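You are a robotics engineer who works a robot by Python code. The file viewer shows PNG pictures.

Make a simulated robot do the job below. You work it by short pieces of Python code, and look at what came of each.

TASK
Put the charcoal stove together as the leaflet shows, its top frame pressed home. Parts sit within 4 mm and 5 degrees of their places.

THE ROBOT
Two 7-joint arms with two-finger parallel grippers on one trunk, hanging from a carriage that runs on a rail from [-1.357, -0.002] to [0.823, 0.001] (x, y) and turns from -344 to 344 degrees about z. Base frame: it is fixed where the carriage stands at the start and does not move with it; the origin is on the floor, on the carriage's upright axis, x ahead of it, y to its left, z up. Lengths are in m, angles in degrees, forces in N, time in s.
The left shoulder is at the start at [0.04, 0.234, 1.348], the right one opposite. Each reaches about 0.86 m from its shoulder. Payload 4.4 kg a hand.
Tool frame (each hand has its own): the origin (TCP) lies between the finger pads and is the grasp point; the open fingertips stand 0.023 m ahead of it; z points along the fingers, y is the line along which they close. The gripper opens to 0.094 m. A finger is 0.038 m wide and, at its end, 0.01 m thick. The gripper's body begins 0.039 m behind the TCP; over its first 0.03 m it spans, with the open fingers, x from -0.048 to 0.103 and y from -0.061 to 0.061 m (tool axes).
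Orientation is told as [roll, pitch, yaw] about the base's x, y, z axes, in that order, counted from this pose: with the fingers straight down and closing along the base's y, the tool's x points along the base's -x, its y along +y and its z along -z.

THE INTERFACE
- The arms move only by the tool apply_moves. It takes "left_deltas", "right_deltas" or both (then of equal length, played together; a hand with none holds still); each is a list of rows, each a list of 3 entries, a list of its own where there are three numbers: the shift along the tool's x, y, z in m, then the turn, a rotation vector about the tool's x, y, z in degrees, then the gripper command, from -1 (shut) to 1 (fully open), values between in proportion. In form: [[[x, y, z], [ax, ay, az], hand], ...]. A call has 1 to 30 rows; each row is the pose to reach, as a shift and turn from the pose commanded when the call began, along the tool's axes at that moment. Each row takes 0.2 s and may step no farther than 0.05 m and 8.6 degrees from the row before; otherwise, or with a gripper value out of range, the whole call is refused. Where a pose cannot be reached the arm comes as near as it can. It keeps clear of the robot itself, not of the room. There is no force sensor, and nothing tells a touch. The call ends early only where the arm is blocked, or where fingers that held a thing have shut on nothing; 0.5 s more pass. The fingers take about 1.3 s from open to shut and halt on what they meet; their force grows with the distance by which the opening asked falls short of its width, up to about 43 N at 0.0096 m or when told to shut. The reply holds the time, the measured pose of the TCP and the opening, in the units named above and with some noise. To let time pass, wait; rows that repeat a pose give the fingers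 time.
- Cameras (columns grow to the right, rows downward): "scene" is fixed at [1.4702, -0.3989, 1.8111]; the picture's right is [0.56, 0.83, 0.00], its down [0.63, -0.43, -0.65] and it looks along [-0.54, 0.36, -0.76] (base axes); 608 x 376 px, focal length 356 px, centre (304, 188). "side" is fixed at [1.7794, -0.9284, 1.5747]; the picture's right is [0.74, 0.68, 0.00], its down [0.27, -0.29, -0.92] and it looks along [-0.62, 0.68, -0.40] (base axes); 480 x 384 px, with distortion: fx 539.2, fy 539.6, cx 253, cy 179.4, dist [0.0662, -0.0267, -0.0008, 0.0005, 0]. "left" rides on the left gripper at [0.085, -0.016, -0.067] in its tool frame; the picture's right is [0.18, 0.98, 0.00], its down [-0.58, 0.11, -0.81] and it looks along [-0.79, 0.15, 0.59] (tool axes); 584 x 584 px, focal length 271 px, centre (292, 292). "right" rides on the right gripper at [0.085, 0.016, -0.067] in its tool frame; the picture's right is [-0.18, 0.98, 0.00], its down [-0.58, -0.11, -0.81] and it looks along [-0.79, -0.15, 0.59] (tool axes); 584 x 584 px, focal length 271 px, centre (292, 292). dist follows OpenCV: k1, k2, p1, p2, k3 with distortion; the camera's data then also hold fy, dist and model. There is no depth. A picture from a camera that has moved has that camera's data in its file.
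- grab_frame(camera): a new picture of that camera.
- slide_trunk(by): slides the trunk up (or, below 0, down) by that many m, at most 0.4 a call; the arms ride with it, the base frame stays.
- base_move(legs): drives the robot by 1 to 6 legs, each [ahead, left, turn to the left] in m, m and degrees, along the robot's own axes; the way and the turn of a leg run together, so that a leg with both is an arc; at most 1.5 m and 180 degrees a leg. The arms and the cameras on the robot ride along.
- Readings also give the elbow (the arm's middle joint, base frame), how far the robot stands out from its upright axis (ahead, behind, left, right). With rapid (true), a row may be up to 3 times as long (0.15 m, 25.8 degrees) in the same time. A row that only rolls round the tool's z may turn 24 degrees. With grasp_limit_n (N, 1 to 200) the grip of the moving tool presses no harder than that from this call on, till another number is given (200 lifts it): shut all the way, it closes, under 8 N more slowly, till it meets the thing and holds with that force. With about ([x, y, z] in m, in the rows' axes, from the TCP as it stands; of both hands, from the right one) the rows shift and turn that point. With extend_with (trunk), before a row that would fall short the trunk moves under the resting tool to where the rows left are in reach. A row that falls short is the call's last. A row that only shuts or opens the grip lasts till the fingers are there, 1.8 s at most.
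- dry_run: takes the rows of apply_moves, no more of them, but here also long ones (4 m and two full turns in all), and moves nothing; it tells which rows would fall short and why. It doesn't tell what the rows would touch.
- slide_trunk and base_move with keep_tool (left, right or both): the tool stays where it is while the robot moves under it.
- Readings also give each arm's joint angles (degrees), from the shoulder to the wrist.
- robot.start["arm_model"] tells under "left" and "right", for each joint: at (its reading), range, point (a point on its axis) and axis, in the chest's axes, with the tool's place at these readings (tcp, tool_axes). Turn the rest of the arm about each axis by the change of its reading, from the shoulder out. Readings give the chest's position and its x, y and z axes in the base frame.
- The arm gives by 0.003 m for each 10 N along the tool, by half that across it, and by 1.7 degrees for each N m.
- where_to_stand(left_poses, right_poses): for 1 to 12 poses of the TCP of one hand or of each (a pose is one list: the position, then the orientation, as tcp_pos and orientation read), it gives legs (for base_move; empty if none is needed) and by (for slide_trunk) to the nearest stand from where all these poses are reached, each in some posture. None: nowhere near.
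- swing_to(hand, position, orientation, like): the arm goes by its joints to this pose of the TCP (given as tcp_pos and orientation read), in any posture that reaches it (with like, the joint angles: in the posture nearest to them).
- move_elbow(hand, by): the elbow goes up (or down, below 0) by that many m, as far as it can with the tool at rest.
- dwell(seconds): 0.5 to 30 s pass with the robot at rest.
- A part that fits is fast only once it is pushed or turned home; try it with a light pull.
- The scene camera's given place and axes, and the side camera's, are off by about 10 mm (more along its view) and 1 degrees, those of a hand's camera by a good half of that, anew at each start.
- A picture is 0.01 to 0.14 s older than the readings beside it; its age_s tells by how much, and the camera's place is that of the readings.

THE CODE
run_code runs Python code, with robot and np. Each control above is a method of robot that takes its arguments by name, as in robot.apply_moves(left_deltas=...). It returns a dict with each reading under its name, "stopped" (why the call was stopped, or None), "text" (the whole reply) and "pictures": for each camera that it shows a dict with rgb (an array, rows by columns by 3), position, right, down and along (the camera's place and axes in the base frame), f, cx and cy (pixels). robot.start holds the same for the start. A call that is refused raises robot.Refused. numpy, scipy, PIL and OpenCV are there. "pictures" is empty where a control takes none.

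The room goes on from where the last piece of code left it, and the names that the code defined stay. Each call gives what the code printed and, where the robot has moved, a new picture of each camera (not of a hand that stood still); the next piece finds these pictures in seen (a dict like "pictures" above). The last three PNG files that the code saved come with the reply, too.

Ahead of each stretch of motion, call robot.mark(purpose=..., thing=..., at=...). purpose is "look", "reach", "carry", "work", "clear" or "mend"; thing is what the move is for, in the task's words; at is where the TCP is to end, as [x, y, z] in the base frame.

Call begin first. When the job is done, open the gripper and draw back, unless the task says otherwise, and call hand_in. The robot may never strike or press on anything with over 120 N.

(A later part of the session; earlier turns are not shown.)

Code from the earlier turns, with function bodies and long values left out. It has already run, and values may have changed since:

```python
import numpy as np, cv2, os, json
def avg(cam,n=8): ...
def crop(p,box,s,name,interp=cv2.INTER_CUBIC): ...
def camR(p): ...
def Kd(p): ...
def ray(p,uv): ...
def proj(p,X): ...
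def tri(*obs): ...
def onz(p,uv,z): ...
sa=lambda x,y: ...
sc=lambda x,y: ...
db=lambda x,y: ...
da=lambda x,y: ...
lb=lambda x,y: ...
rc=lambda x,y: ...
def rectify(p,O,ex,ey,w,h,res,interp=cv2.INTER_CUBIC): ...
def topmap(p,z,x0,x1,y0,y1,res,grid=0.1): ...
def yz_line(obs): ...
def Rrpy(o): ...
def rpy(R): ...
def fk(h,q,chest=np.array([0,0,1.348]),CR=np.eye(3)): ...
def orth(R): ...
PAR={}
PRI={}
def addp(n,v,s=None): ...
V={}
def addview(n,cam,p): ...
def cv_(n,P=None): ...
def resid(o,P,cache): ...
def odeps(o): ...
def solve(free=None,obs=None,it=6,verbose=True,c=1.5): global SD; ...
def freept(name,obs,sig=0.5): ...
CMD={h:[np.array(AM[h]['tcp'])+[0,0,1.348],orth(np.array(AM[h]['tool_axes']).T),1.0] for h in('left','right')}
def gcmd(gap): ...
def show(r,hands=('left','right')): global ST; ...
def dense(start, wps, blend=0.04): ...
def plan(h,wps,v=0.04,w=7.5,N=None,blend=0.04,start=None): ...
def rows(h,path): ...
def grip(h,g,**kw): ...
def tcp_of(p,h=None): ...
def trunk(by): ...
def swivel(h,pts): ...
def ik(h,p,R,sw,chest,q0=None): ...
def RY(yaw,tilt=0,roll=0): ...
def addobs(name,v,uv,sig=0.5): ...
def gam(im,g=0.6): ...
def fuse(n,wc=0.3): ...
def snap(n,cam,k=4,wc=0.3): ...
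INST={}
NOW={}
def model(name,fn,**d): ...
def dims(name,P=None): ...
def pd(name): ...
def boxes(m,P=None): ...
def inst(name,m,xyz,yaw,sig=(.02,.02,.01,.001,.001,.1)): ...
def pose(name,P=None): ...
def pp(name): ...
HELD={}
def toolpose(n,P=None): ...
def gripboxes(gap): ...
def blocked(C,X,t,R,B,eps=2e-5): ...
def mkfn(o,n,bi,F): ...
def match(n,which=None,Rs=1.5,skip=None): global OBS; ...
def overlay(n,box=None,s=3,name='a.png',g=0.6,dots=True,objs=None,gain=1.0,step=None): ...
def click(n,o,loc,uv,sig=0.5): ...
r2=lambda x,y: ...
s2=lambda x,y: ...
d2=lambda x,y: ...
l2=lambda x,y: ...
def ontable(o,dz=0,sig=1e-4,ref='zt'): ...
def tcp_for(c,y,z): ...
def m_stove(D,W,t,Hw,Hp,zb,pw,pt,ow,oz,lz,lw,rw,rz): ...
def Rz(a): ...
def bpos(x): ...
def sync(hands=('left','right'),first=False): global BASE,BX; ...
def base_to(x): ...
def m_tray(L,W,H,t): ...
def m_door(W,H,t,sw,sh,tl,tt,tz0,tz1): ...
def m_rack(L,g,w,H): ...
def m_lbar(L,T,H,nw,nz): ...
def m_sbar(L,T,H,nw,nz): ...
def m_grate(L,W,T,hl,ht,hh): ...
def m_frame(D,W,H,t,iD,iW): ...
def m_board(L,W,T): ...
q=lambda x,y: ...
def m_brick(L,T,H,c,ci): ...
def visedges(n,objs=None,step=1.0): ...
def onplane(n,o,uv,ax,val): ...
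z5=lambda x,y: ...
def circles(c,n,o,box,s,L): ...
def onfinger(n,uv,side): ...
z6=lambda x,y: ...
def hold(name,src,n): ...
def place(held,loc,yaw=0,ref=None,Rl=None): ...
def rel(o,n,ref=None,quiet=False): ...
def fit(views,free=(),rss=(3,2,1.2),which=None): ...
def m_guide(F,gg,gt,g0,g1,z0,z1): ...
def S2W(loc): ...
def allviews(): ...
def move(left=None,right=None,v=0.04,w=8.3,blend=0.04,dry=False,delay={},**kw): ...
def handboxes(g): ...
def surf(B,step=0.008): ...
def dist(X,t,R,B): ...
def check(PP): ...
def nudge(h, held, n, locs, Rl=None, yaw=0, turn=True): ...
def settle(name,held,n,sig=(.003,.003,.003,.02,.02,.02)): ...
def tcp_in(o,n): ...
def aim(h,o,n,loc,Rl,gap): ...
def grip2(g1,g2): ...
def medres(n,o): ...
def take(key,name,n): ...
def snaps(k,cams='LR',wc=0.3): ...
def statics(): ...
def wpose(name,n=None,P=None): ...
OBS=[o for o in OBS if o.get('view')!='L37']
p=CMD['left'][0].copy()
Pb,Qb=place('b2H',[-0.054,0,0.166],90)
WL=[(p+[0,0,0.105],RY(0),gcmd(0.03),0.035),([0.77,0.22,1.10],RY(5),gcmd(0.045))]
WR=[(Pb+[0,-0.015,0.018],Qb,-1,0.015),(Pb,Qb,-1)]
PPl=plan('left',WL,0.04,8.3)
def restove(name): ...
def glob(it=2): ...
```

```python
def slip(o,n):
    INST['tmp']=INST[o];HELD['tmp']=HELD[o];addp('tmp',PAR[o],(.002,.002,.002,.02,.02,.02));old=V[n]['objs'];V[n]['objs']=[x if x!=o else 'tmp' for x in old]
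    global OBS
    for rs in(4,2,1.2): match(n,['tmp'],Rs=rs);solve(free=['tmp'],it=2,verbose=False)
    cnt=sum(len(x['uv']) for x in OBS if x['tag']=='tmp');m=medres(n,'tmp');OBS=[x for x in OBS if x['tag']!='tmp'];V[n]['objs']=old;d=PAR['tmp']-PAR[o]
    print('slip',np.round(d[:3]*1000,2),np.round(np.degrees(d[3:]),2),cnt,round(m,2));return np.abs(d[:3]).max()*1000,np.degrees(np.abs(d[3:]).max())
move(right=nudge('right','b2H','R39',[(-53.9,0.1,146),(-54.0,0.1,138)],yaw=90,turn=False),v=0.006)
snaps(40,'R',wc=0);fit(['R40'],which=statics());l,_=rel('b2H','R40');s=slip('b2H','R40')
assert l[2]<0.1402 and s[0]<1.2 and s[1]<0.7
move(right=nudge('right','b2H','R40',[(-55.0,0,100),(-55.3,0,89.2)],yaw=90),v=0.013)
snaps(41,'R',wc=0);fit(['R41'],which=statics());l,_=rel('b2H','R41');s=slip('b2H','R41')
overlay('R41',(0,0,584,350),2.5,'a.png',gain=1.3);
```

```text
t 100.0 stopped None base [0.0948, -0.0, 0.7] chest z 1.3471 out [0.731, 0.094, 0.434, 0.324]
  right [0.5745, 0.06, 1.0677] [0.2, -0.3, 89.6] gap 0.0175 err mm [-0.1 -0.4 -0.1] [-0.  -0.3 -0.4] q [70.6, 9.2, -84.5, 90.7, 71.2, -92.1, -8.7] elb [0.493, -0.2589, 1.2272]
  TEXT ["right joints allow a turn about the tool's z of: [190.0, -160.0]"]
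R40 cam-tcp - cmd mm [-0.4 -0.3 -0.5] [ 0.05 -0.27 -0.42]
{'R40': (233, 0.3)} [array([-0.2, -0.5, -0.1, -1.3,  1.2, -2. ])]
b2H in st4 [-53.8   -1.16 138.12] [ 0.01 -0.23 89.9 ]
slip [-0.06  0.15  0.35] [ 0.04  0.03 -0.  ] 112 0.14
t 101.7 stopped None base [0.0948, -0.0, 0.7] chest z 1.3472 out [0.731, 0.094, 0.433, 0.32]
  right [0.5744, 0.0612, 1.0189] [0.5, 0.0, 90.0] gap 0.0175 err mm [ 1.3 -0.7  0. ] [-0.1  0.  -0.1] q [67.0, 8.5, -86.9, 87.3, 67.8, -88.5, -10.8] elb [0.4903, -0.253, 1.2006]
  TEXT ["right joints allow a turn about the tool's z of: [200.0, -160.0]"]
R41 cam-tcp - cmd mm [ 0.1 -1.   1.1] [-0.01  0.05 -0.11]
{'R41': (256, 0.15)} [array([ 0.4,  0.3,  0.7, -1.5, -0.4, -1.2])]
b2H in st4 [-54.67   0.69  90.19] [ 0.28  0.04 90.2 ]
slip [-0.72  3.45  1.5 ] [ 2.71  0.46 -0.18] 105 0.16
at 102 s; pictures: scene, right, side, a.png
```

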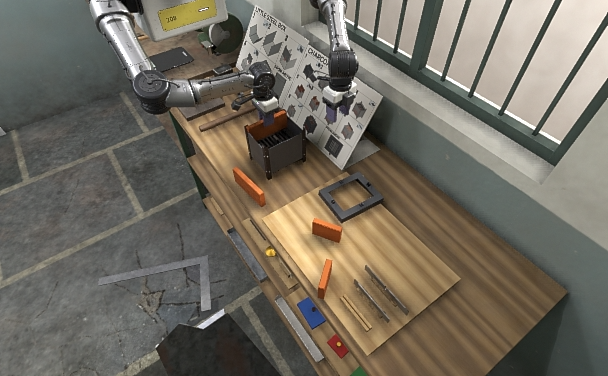

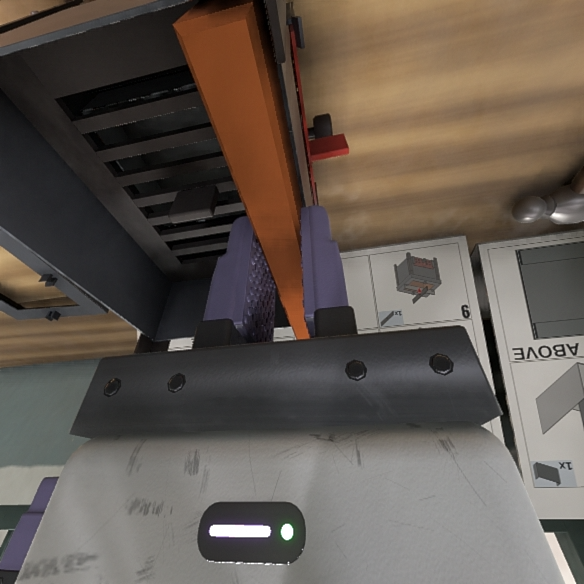

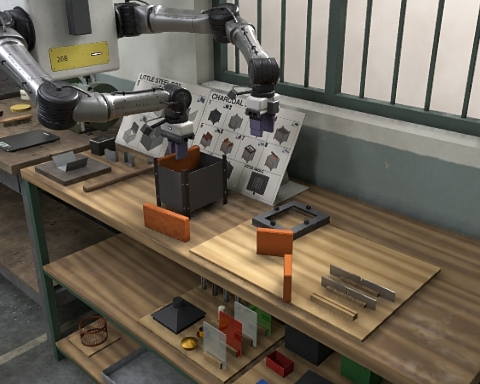

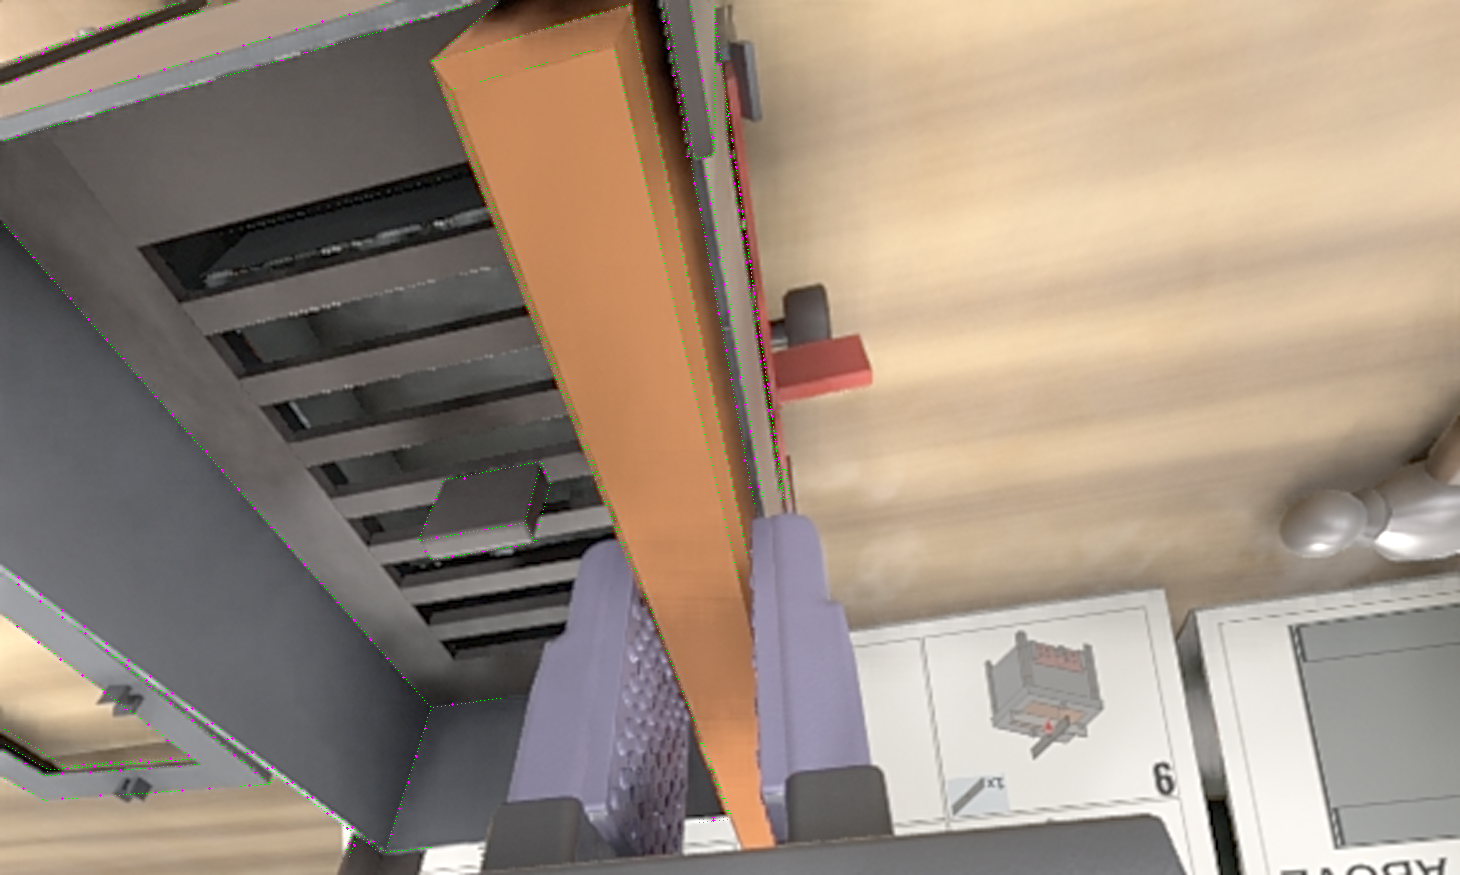

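```python
robot.mark(purpose='clear',thing='long brick',at=(CMD['right'][0]+[0,0,0.04]).tolist())
grip('right',gcmd(0.03));settle('b2s','b2H','R41',(.001,.001,.001,.004,.004,.01))
tb,Rb=pose('b1i');yb=np.degrees(PAR['b1i'][5]);p=CMD['right'][0].copy()
robot.mark(purpose='reach',thing='second long brick',at=(tb+[0,0,0.0795]).tolist())
WR=[(p+[0,0,0.045],CMD['right'][1],gcmd(0.035),0.02),(tb+[0,-0.005,0.20],RY(yb+8),gcmd(0.04),0.06),(tb+[0,0,0.112],RY(yb),gcmd(0.038))]
res=check(move(right=WR,dry=True))
assert min(d for d,i in res.values())>0.003
move(right=WR)
snaps(42,'R');fit(['R42']);tcp_in('b1i','R42');print(medres('R42','b1i'))
overlay('R42',(0,0,584,350),2,'a.png',gain=1.1);
```

```text
t 102.5 stopped None base [0.0948, -0.0, 0.7] chest z 1.347 out [0.731, 0.094, 0.434, 0.32]
  right [0.5741, 0.0607, 1.017] [0.4, 0.0, 90.0] gap 0.0296 err mm [ 1.  -1.2 -1.9] [-0.1 -0.1 -0.1] q [66.9, 8.5, -87.0, 87.3, 67.7, -88.4, -10.8] elb [0.4855, -0.2542, 1.2008]
  TEXT ["right joints allow a turn about the tool's z of: [200.0, -160.0]"]
15 rows; dry: every row is in reach
near: {'right/st4': (12.9, 0), 'right/b2s': (5.6, 0), 'right/b1i': (23.0, 14)} of 15
t 105.9 stopped None base [0.0948, -0.0, 0.7] chest z 1.3481 out [0.731, 0.094, 0.433, 0.402]
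  right [0.7111, -0.109, 0.9622] [-0.3, 0.2, 6.3] gap 0.0387 err mm [ 0.6 -1.  -0. ] [-0.3  0.2  0.1] q [61.3, 18.1, -75.5, 64.3, 63.4, -82.9, 38.8] elb [0.4656, -0.3179, 1.1828]
  TEXT ["right joints allow a turn about the tool's z of: [170.0, -210.0]"]
R42 cam-tcp - cmd mm [-1.4 -0.3  0.2] [-0.2   0.23  0.23]
{'R42': (235, 0.18)} [array([-0.1,  0.7,  0. , -0.5,  1.1,  0.1])]
tcp in b1i [  0.16  -1.86 112.49] [-0.23  0.22  0.1 ]
0.21531565455864837
at 106 s; pictures: scene, right, side, a.png
```

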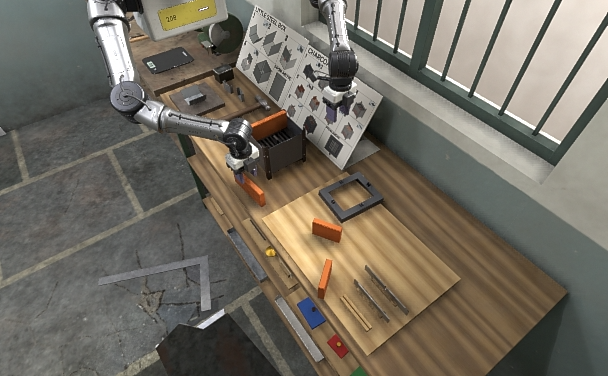

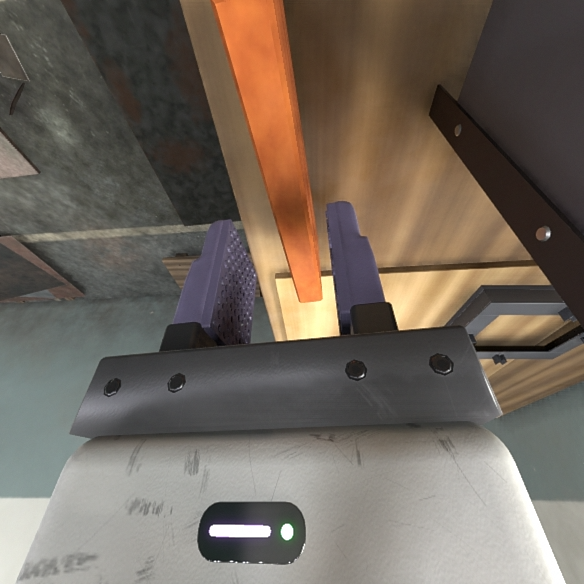

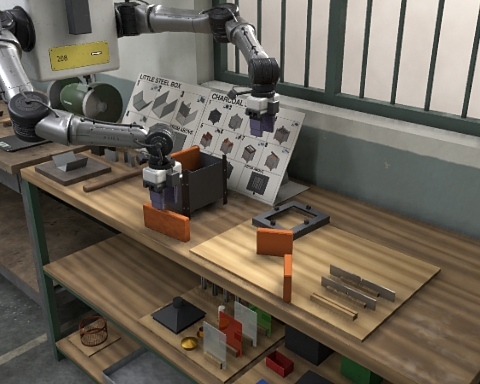

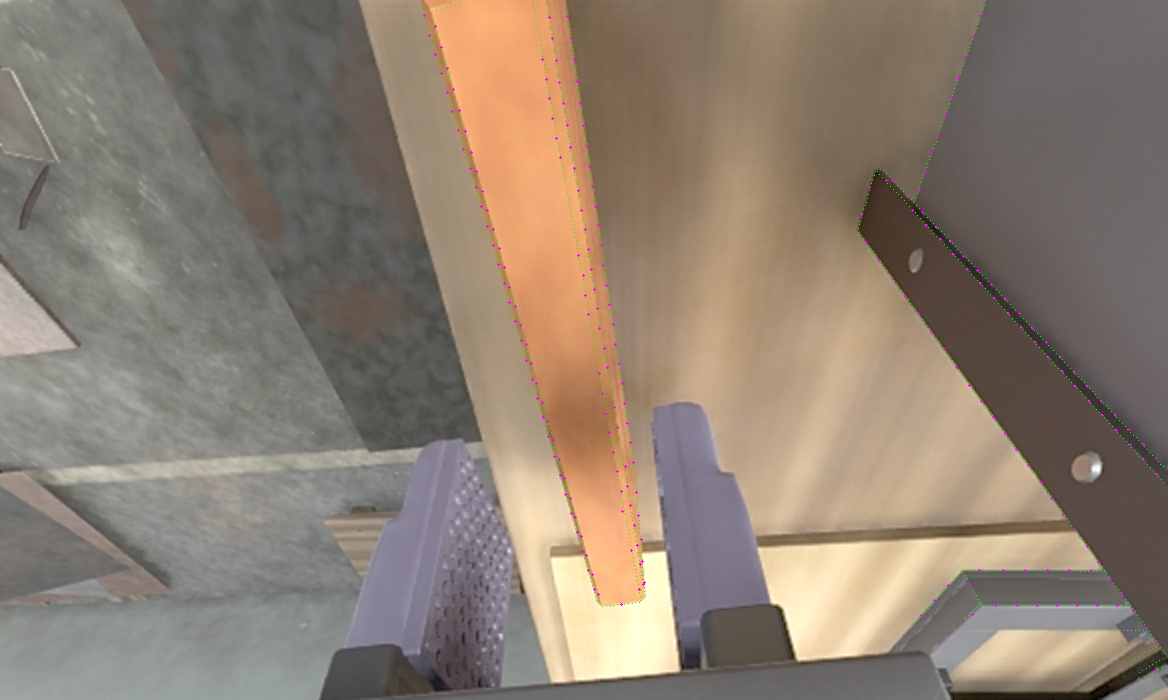

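```python
move(right=[aim('right','b1i','R42',(0,0,79.0),RY(0),0.031)],v=0.02)
snaps(43,'R');fit(['R43']);tcp_in('b1i','R43');assert medres('R43','b1i')<0.4
grip('right',-1);take('b1','b1H','R43')
Pb,Qb=place('b1H',[0.054,0.001,0.166],90);p=CMD['right'][0].copy()
robot.mark(purpose='carry',thing='second long brick',at=(Pb+[0,0,-0.077]).tolist())
WR=[(p+[0,-0.003,0.05],RY(yb+10),-1,0.03),(np.array([0.705,-0.105,1.118]),RY(65),-1,0.05),(Pb+[0,0,0.022],Qb,-1,0.02),(Pb,Qb,-1)]
res=check(move(right=WR,dry=True))
assert min(d for d,i in res.values())>0.003
move(right=WR)
snaps(44,'RSD');V['S44']['objs']=V['D44']['objs']=['st4','b1H','b2s']
fit(['R44'],['b1H','b2s']);pp('b1H');rel('b1H','R44');rel('b2s','R44')
overlay('R44',(0,0,584,350),2.5,'a.png',gain=1.2);
```

```text
t 107.0 stopped None base [0.0948, -0.0, 0.7] chest z 1.3469 out [0.731, 0.094, 0.434, 0.39]
  right [0.7105, -0.1072, 0.9285] [0.3, -0.2, 6.3] gap 0.0315 err mm [ 0.3 -1.1 -0.3] [0.1 0.  0.2] q [59.9, 16.5, -77.4, 59.8, 63.3, -78.4, 37.1] elb [0.461, -0.3045, 1.1715]
  TEXT ["right joints allow a turn about the tool's z of: [140.0, -210.0]"]
R43 cam-tcp - cmd mm [ 0.1 -1.7  0.8] [0.01 0.11 0.26]
{'R43': (199, 0.14)} [array([-0.4,  0.7,  0.5, -0.2,  0.8, -0.1])]
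tcp in b1i [ 0.52 -0.87 78.63] [ 0.22 -0.14  0.06]
t 107.8 stopped None base [0.0948, -0.0, 0.7] chest z 1.3469 out [0.731, 0.094, 0.434, 0.39]
  right [0.7106, -0.107, 0.9288] [0.2, -0.1, 5.9] gap 0.0175 err mm [ 0.4 -0.9  0. ] [-0.   0.1 -0.2] q [59.8, 16.5, -77.3, 59.8, 63.2, -78.4, 37.6] elb [0.461, -0.3045, 1.1715]
  TEXT ["right joints allow a turn about the tool's z of: [140.0, -210.0]"]
14 rows; dry: every row is in reach
near: {'right/st4': (22.3, 0), 'b1H/bench': (11.1, 0), 'b1H/st4': (6.6, 13)} of 14
t 111.0 stopped None base [0.0948, -0.0, 0.7] chest z 1.3466 out [0.731, 0.094, 0.434, 0.297]
  right [0.6848, 0.0597, 1.093] [0.1, 0.2, 89.9] gap 0.0172 err mm [ 2.2 -1.2 -1.5] [-0.3 -0.1 -0. ] q [75.8, 2.2, -81.5, 64.6, 73.8, -91.1, -28.0] elb [0.504, -0.2135, 1.2573]
  TEXT ["right joints allow a turn about the tool's z of: [220.0, -140.0]"]
R44 cam-tcp - cmd mm [ 1.4 -0.1 -0.1] [-0.29 -0.02 -0.02]
{'R44': (328, 0.12)} [array([ 0.2,  0.7,  0.4, -0.4, -0.5,  0.3])]
b1H [-0.0007  0.0003 -0.0788] [0.12 0.37 0.11] sd [0.44 0.09 0.52] [0.05 0.47 0.1 ]
b1H in st4 [ 55.39  -0.41 165.47] [ 0.26  0.51 90.01]
b2s in st4 [-55.76   2.11  89.58] [ 0.35 -0.03 90.15]
at 111 s; pictures: scene, right, side, a.png
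```

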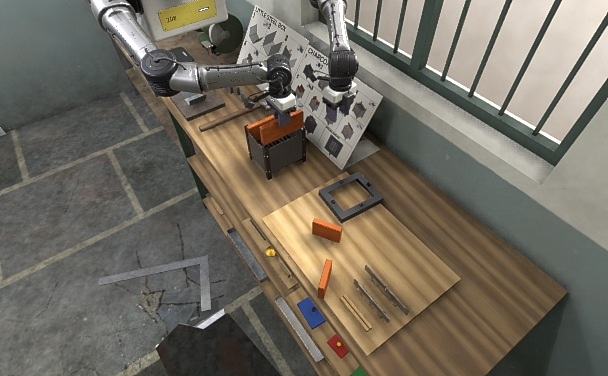

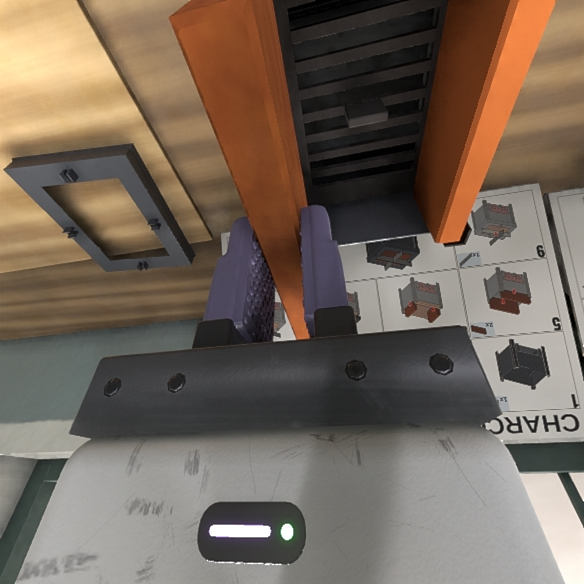

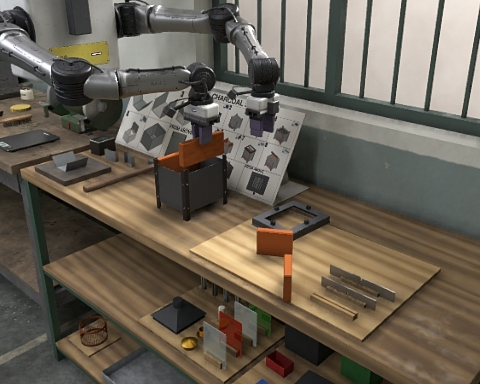

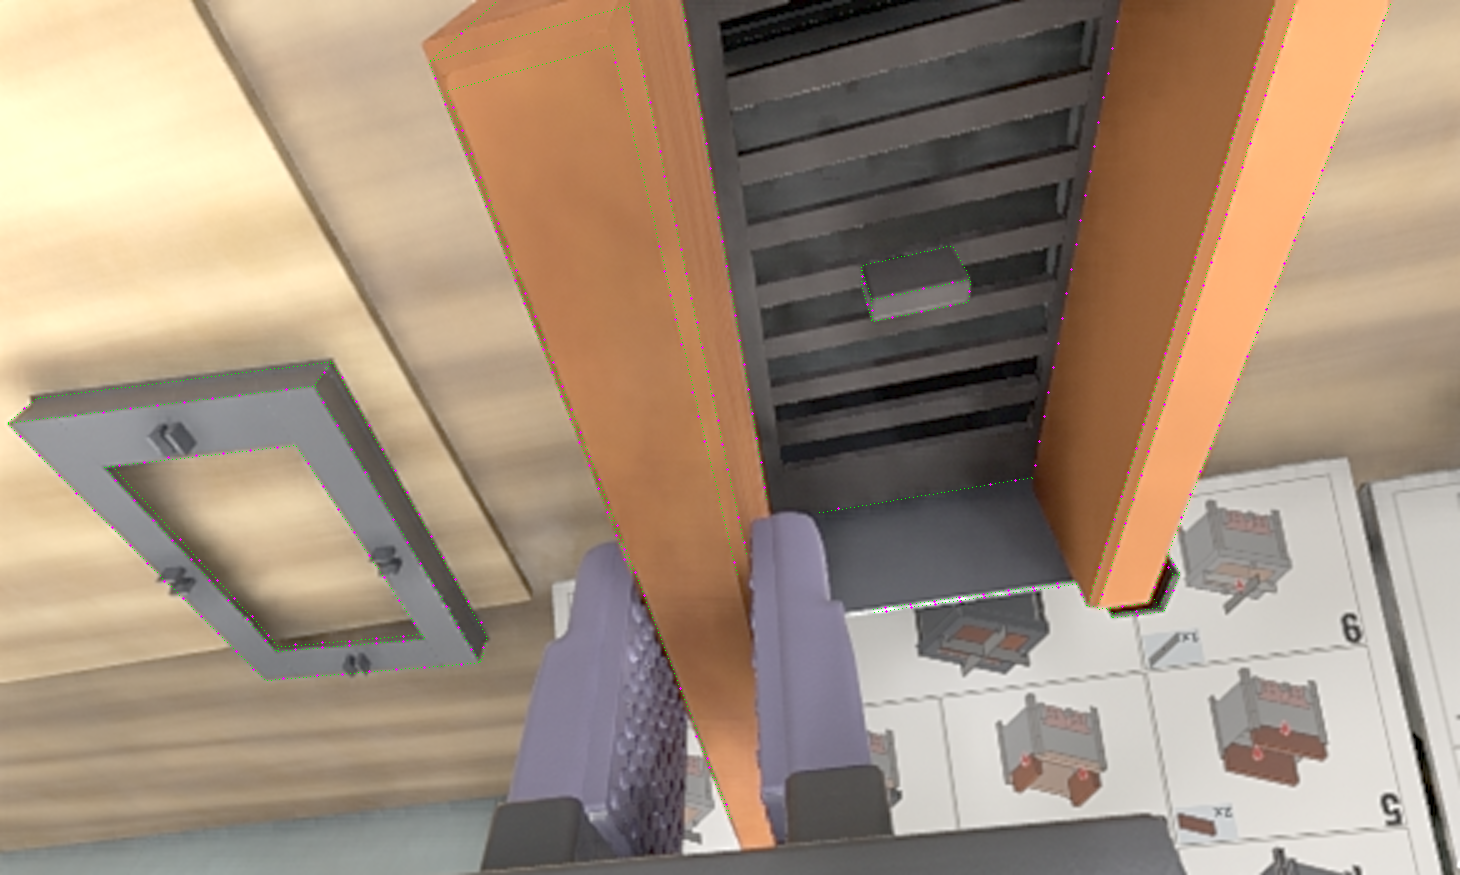

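```python
print([onplane('L30','grate0',q(*uv),2,0.005) for uv in((397,118),(1113,287),(470,568),(469,133),(509,145))])
g=dims('grate')
def m_grate(L,W,T,hl,ht,hh,iL,iW,bw,pitch):
    B=[[-L,-iL,-W,W,0,T],[-ht/2,ht/2,-hl,hl,T,hh],[iL,L,-W,W,0,T],[-iL,iL,iW,W,0,T],[-iL,iL,-W,-iW,0,T]]
    return B+[[k*pitch-bw/2,k*pitch+bw/2,-iW,iW,0,T] for k in range(-3,4)]
pp_=[onplane('L30','grate0',q(*uv),2,0.005) for uv in((397,118),(469,133),(509,145))]
model('grate',m_grate,**{k:(v*1000,1) for k,v in g.items()},iL=(abs(pp_[0][0]),2),iW=(abs(pp_[0][1]),2),bw=(abs(pp_[1][0]-pp_[2][0]),1),pitch=(abs(pp_[1][0]+pp_[2][0])/6,1))
gv=sorted({o['view'] for o in OBS if o['kind']=='edge' and INST[o['tag']]=='grate'})
OBS=[o for o in OBS if not(o['kind']=='edge' and INST[o['tag']]=='grate')]
for o in('b1H','b2H'): PRI[o][1][:]=(.0004,.0006,.0004,.004,.002,.004)
OBS.append(dict(kind='con',fn=lambda P:np.r_[P['b2s'][2]-P['grate1'][2]-P['d_grate'][2],P['b2s'][3:5]*.1],sig=1e-4,deps=['b2s','grate1','d_grate'],tag='on'))
for rs in(2,1.2):
    for n in gv:
        if n[0] in'LR' and int(n[1:])>=29: match(n,[o for o in V[n]['objs'] if INST[o]=='grate'],Rs=rs)
    solve(free=['d_grate','grate1','grate0','grateH'],verbose=False,it=2)
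for n in('R40','R41','R44'): fit([n])
glob(3);pd('grate');rel('grate1','R44');rel('b1H','R44');rel('b2s','R44');rel('b2H','R40');rel('b2H','R41');pp('st4');print(PAR['v_R44']*1000,[ (o,round(medres('R44',o),2)) for o in('st4','grate1','b2s','frame0','b1H')])
overlay('R44',(160,0,584,270),3.4,'a.png',gain=1.2);
```

```text
[array([-58.3,  43.1,   5. ]), array([58.2, 42.9,  5. ]), array([-57.9, -42.7,   5. ]), array([-48.2,  43.3,   5. ]), array([-42.5,  43. ,   5. ])]
{'R40': (418, 0.3)} [array([-0.3, -0.2, -0.2, -2.6,  2.1, -0.6])]
{'R41': (537, 0.19)} [array([ 0.4,  0.4,  0.7, -1.3, -0.2, -1.2])]
{'R44': (577, 0.11)} [array([ 0.3,  0.6,  0.4, -0.7, -0.5,  0.2])]
grate {'L': ((78.7), (0.0)), 'W': ((63.7), (0.0)), 'T': ((4.8), (0.0)), 'hl': ((12.5), (0.0)), 'ht': ((5.5), (0.0)), 'hh': ((28.6), (0.1)), 'iL': ((58.5), (0.0)), 'iW': ((43.4), (0.0)), 'bw': ((6.2), (0.0)), 'pitch': ((15.2), (0.0))}
grate1 in st4 [ 0.73 -0.34 84.12] [-0.06 -0.04 90.18]
b1H in st4 [ 55.63  -0.14 165.47] [ 0.17  0.3  90.07]
b2s in st4 [-55.43   2.69  88.83] [ 0.08 -0.04 90.21]
b2H in st4 [-53.88  -0.81 139.01] [ 0.07 -0.42 89.85]
b2H in st4 [-54.67   0.7   90.37] [ 0.21 -0.   90.16]
st4 [0.628  0.0593 0.8499] [-0.04  0.04 -0.18] sd [0.12 0.11 0.09] [0.01 0.01 0.02]
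[ 0.0692  0.4591  0.4202 -0.334  -0.5389  0.1166] [('st4', 0.11), ('grate1', 0.13), ('b2s', 0.1), ('frame0', 0.15), ('b1H', 0.12)]
at 111 s; pictures: a.png
```

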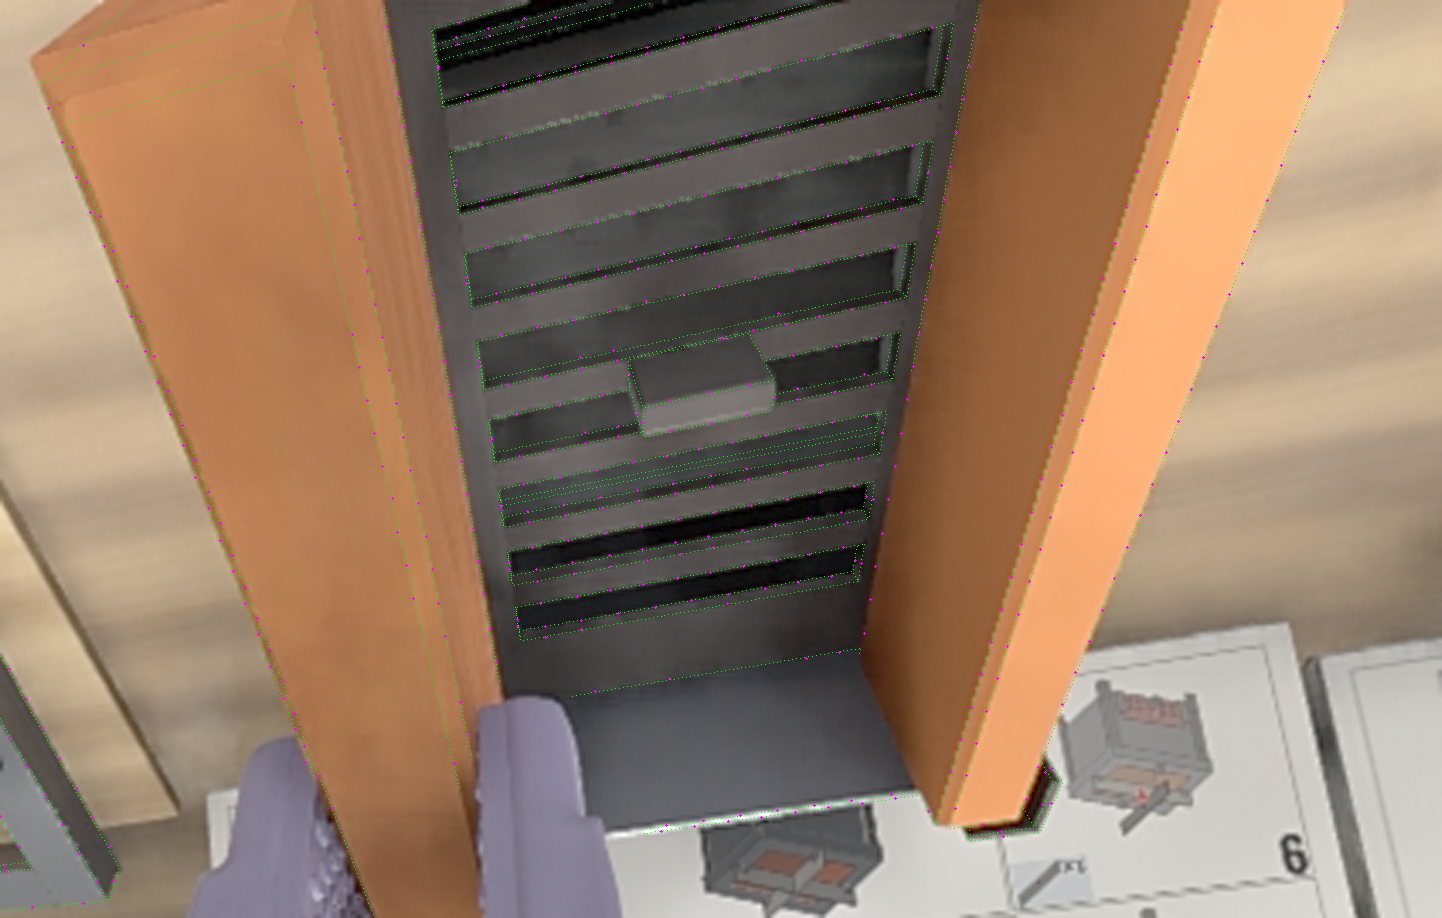

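```python
PAR['b1H'][0]-=0.0009;PRI['b1H'][0][0]-=0.0009;PRI['b1H'][1][0]=0.001
PRI['b2s'][1][1]=0.0002
fit(['R44'],['b1H','b2s']);pp('b1H');rel('b1H','R44')
move(right=nudge('right','b1H','R44',[(53.8,0,147.5)],yaw=90,turn=False),v=0.01)
snaps(45,'R');fit(['R45']);rel('b1H','R45')
overlay('R45',(160,0,584,300),3.2,'a.png',gain=1.1,g=0.8);
```

```text
{'R44': (586, 0.12)} [array([ 0.1,  0.4,  0.4, -0.4, -0.5,  0.1])]
b1H [-0.0016  0.0002 -0.0786] [0.07 0.27 0.1 ] sd [0.09 0.06 0.2 ] [0.04 0.08 0.05]
b1H in st4 [ 55.67  -1.37 165.44] [ 0.17  0.39 90.03]
t 112.3 stopped None base [0.0948, -0.0, 0.7] chest z 1.3465 out [0.731, 0.094, 0.434, 0.297]
  right [0.6813, 0.0616, 1.0752] [0.2, 0.2, 89.8] gap 0.0172 err mm [ 0.6 -0.7 -1.3] [-0.3 -0.  -0.1] q [74.2, 1.9, -82.1, 64.0, 72.7, -89.8, -28.1] elb [0.5039, -0.207, 1.2495]
  TEXT ["right joints allow a turn about the tool's z of: [230.0, -140.0]"]
R45 cam-tcp - cmd mm [ 0.1  0.3 -1.6] [-0.37 -0.03 -0.05]
{'R45': (639, 0.13)} [array([-0.2,  0.1,  0.8, -0.7, -0.3, -0.2])]
b1H in st4 [ 53.03   0.33 146.66] [ 0.21  0.42 89.99]
at 112 s; pictures: scene, right, side, a.png
```

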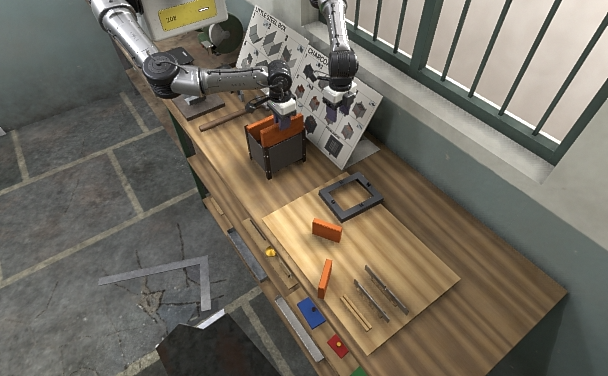

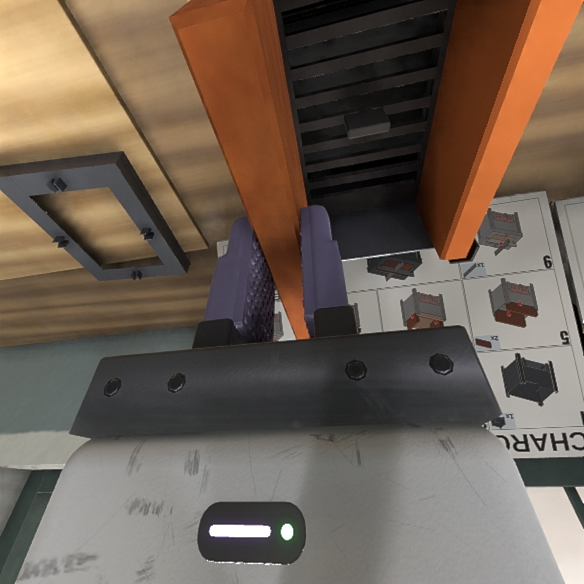

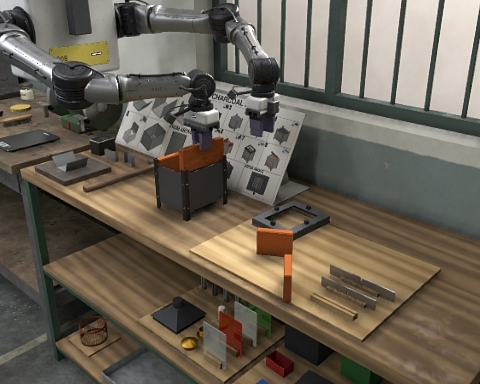

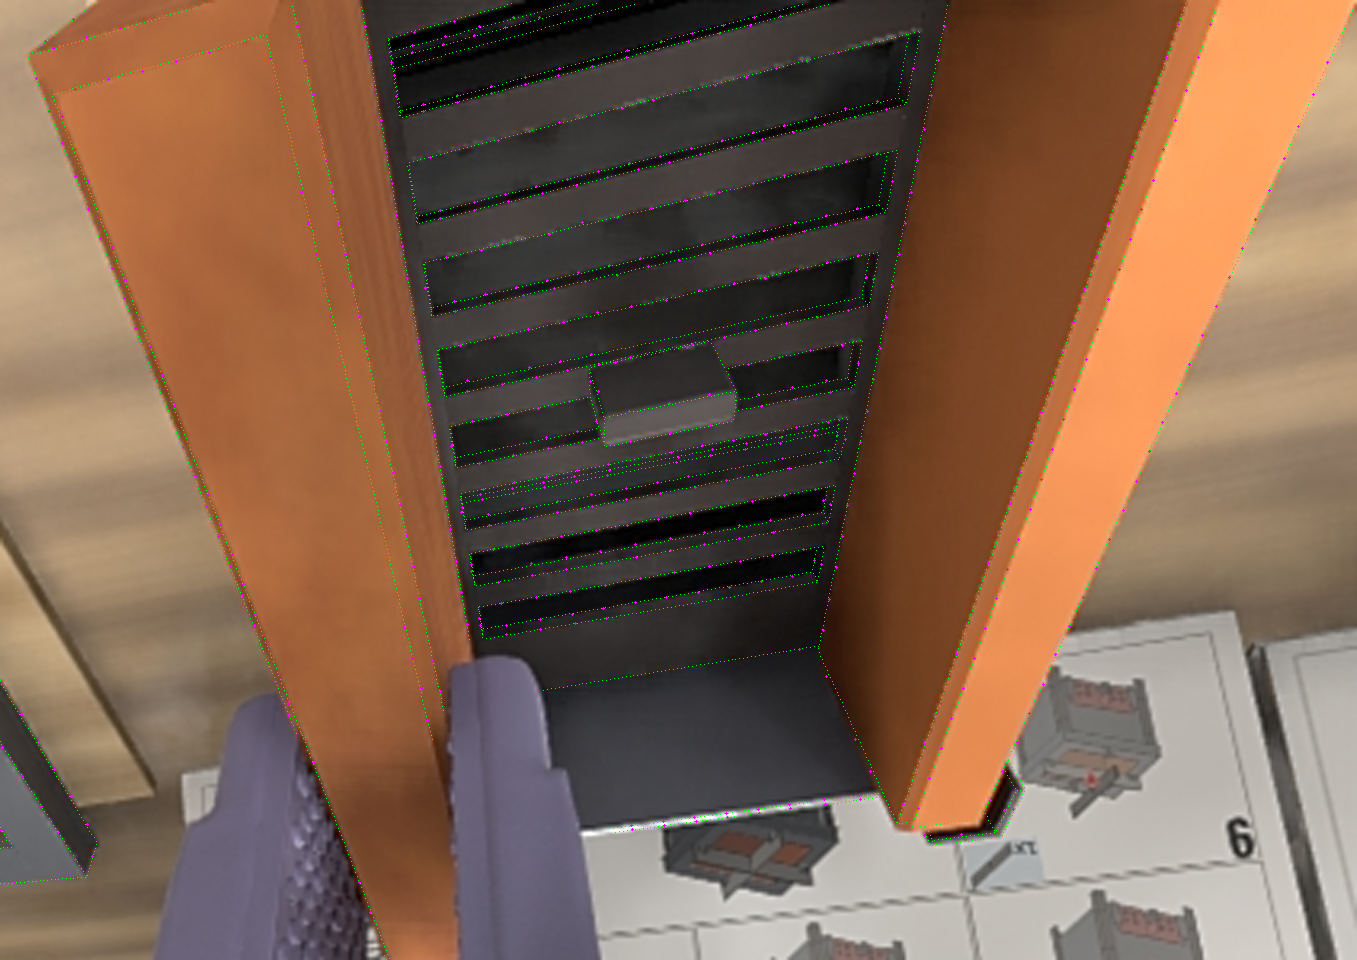

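```python
move(right=nudge('right','b1H','R45',[(53.5,0.3,139)],yaw=90,turn=False),v=0.006)
snaps(46,'R',wc=0);fit(['R46'],which=statics());l,_=rel('b1H','R46');s=slip('b1H','R46')
assert l[2]<0.141 and s[0]<1.2 and s[1]<0.8
move(right=nudge('right','b1H','R46',[(55.0,0,100),(55.4,0,89.5)],yaw=90),v=0.013)
snaps(47,'R',wc=0);fit(['R47'],which=statics());l,_=rel('b1H','R47')
overlay('R47',(0,0,584,350),2.3,'a.png',gain=1.1,g=0.8);
```

```text
t 113.9 stopped None base [0.0948, -0.0, 0.7] chest z 1.3466 out [0.731, 0.094, 0.434, 0.296]
  right [0.6816, 0.0622, 1.0677] [0.2, 0.2, 89.9] gap 0.0172 err mm [ 0.5 -0.  -1.2] [-0.3 -0.  -0. ] q [73.7, 1.8, -82.3, 63.4, 72.3, -89.2, -28.4] elb [0.5024, -0.2084, 1.2443]
  TEXT ["right joints allow a turn about the tool's z of: [230.0, -140.0]"]
R46 cam-tcp - cmd mm [ 0.1  0.2 -1.3] [-0.42  0.04 -0.14]
{'R46': (540, 0.16)} [array([ 0.2,  0.6,  0.9, -1.6, -0.1, -0.7])]
b1H in st4 [ 53.49   0.28 139.38] [ 0.21  0.39 89.99]
slip [-0.29 -0.05 -0.28] [-0.    0.27 -0.07] 107 0.1
t 115.6 stopped None base [0.0948, -0.0, 0.7] chest z 1.3466 out [0.731, 0.094, 0.434, 0.293]
  right [0.6842, 0.061, 1.0181] [-0.1, -0.1, 89.9] gap 0.0172 err mm [ 1.5 -0.4 -0.9] [-0.4 -0.1 -0. ] q [69.8, 0.7, -83.6, 59.3, 69.6, -84.7, -30.8] elb [0.4921, -0.1998, 1.2188]
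  TEXT ["right joints allow a turn about the tool's z of: [210.0, -140.0]"]
R47 cam-tcp - cmd mm [ 0.3 -0.9  0.3] [-0.3  -0.1   0.02]
{'R47': (517, 0.24)} [array([ 0.4,  0.6,  0.8, -0. , -0.1,  1.6])]
b1H in st4 [55.65 -0.52 90.01] [ 0.03  0.05 90.02]
at 116 s; pictures: scene, right, side, a.png
```

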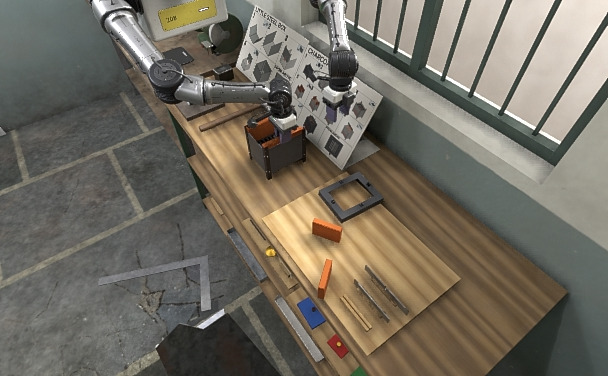

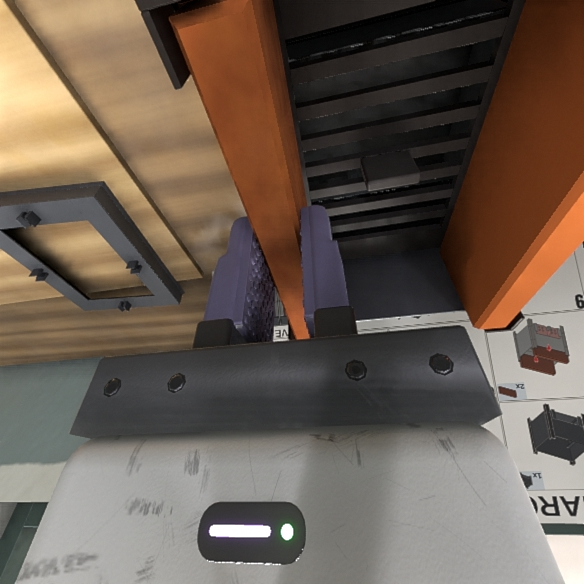

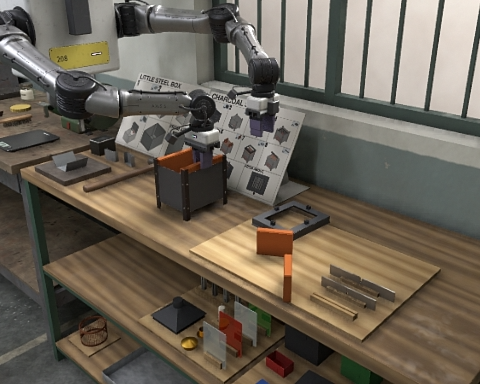

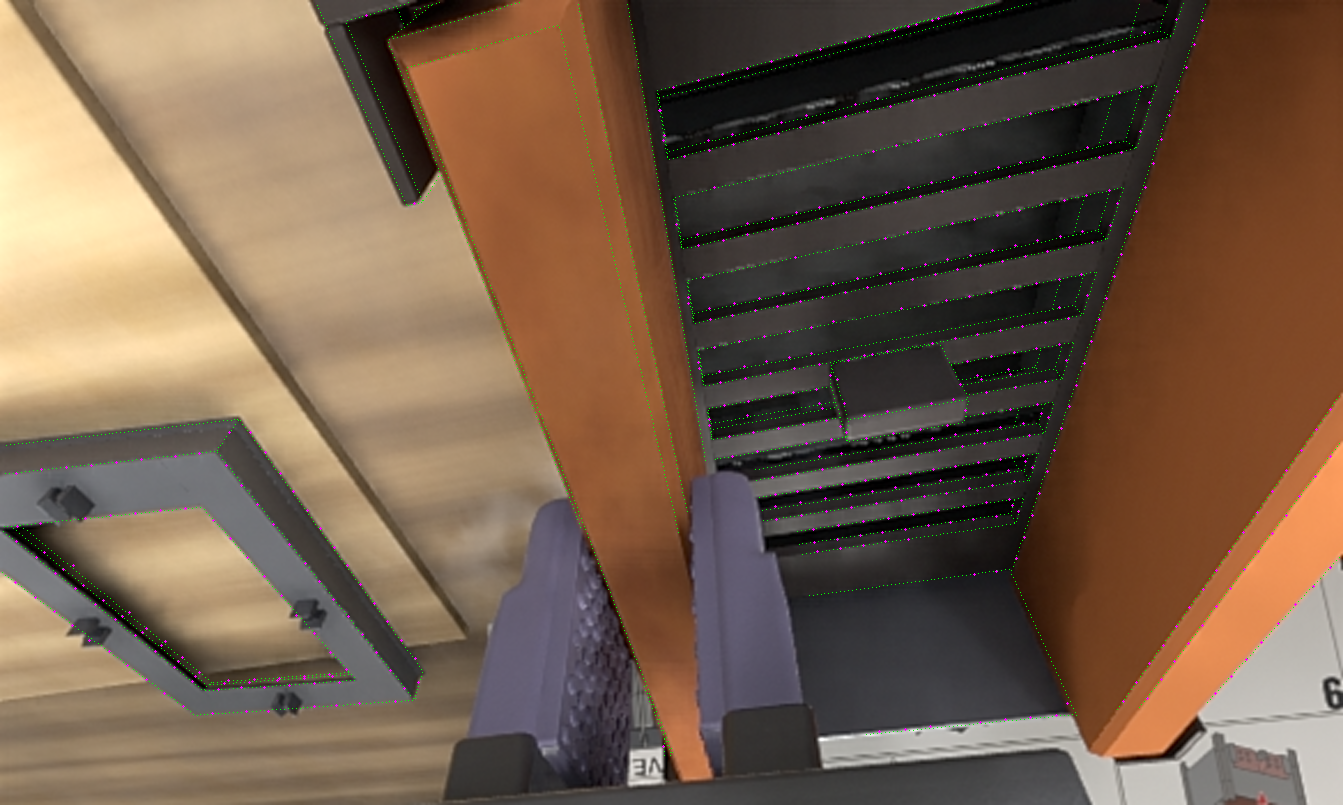

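```python
robot.mark(purpose='clear',thing='second long brick',at=(CMD['right'][0]+[0,0,0.04]).tolist())
grip('right',gcmd(0.03));settle('b1s','b1H','R47',(.001,.0003,.001,.004,.004,.01))
def ongrate(o): OBS.append(dict(kind='con',fn=lambda P:np.r_[P[o][2]-P['grate1'][2]-P['d_grate'][2],P[o][3:5]*.1],sig=1e-4,deps=[o,'grate1','d_grate'],tag='on'))
ongrate('b1s');PAR['b1s'][2]-=0.001
p=CMD['right'][0].copy()
robot.mark(purpose='reach',thing='short bricks',at=[1.138,-0.104,0.938])
WR=[(p+[0,0,0.05],CMD['right'][1],gcmd(0.035),0.02),([0.712,-0.11,1.06],RY(128.5),gcmd(0.04))]
WL=[([0.60,0.10,1.085],RY(31.4),gcmd(0.04))]
res=check(move(left=WL,right=WR,dry=True,delay={'left':4}))
assert min(d for d,i in res.values())>0.003
move(left=WL,right=WR,delay={'left':4})
snaps(48);fit(['L48','R48'],['b1s','b2s']);rel('b1s','L48');rel('b2s','L48')
base_to(0.52)
snaps(49);fit(['L49','R49'])
overlay('L48',(0,0,584,350),2.3,'a.png',gain=1.3,g=0.8);
```

```text
t 116.4 stopped None base [0.0948, -0.0, 0.7] chest z 1.3466 out [0.731, 0.094, 0.433, 0.294]
  right [0.6845, 0.061, 1.0181] [-0.1, -0.2, 89.9] gap 0.0294 err mm [ 1.8 -0.4 -0.9] [-0.3 -0.1 -0. ] q [69.8, 0.7, -83.5, 59.2, 69.5, -84.7, -30.9] elb [0.495, -0.2008, 1.221]
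  TEXT ["right joints allow a turn about the tool's z of: [210.0, -140.0]"]
12 rows; dry: every row is in reach
near: {'right/st4': (11.9, 0), 'right/b1s': (5.5, 0)} of 12
t 119.3 stopped None base [0.0948, -0.0, 0.7] chest z 1.3475 out [0.676, 0.094, 0.44, 0.425]
  left [0.6017, 0.1011, 1.0847] [-0.7, 0.3, 31.4] gap 0.0398 err mm [ 1.7  1.1 -0.3] [-0.8 -0.1  0. ] q [100.4, 24.2, -121.0, 100.8, 95.2, -61.5, 103.4] elb [0.4818, 0.3708, 1.3973]
  right [0.7139, -0.1114, 1.0601] [0.0, 0.1, 128.5] gap 0.0393 err mm [ 1.9 -1.4  0.1] [-0.1 -0.1 -0. ] q [74.3, 22.7, -84.1, 73.4, 76.1, -85.7, -77.1] elb [0.4885, -0.3426, 1.2545]
  TEXT ["left joints allow a turn about the tool's z of: [270.0, -80.0]", "right joints allow a turn about the tool's z of: [270.0, -90.0]"]
L48 cam-tcp - cmd mm [ 1.5  1.9 -0.2] [-0.82 -0.07  0.14]
R48 cam-tcp - cmd mm [ 0.5 -0.5  2.1] [-0.08 -0.08 -0.18]
{'L48': (483, 0.24), 'R48': (111, 0.16)} [array([ 0.5, -0.1, -0. , -3.4, -0.9, -0.8]), array([ 0.6,  0.4,  0. , -0.2, -0.5,  0.1])]
b1s in st4 [56.48 -0.89 89.05] [-0.05 -0.04 90.3 ]
b2s in st4 [-55.32   1.62  89.21] [ 0.24 -0.11 90.05]
base [0.5182 0.7132]
t 122.2 stopped None base [0.5186, -0.0003, 0.7] chest z 1.3473 out [0.676, 0.094, 0.44, 0.425]
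  left [1.0222, 0.1008, 1.0849] [-0.7, 0.3, 31.4] gap 0.0398 err mm [ 0.3  1.1 -0.1] [-0.8 -0.1  0.1] q [100.4, 24.2, -120.9, 100.8, 95.3, -61.5, 103.3] elb [0.9011, 0.3662, 1.3969]
  right [1.1332, -0.1118, 1.0607] [0.0, 0.1, 128.5] gap 0.0393 err mm [-0.3 -1.3  0.7] [-0.1 -0.1  0.1] q [74.3, 22.7, -84.1, 73.4, 76.0, -85.7, -77.1] elb [0.9054, -0.3459, 1.2551]
L49 cam-tcp - cmd mm [-1.1  1.3 -0.3] [-0.71 -0.07  0.18]
R49 cam-tcp - cmd mm [-1.7 -0.2  0.2] [-0.13  0.04 -0.03]
{'L49': (217, 0.2), 'R49': (351, 0.18)} [array([ 0.9,  0.4, -0.3, -0.4, -0.9, -2.5]), array([-0.6,  0.4,  0.4, -0.4,  0.9, -1.8])]
at 122 s; pictures: scene, right, left, side, a.png
```

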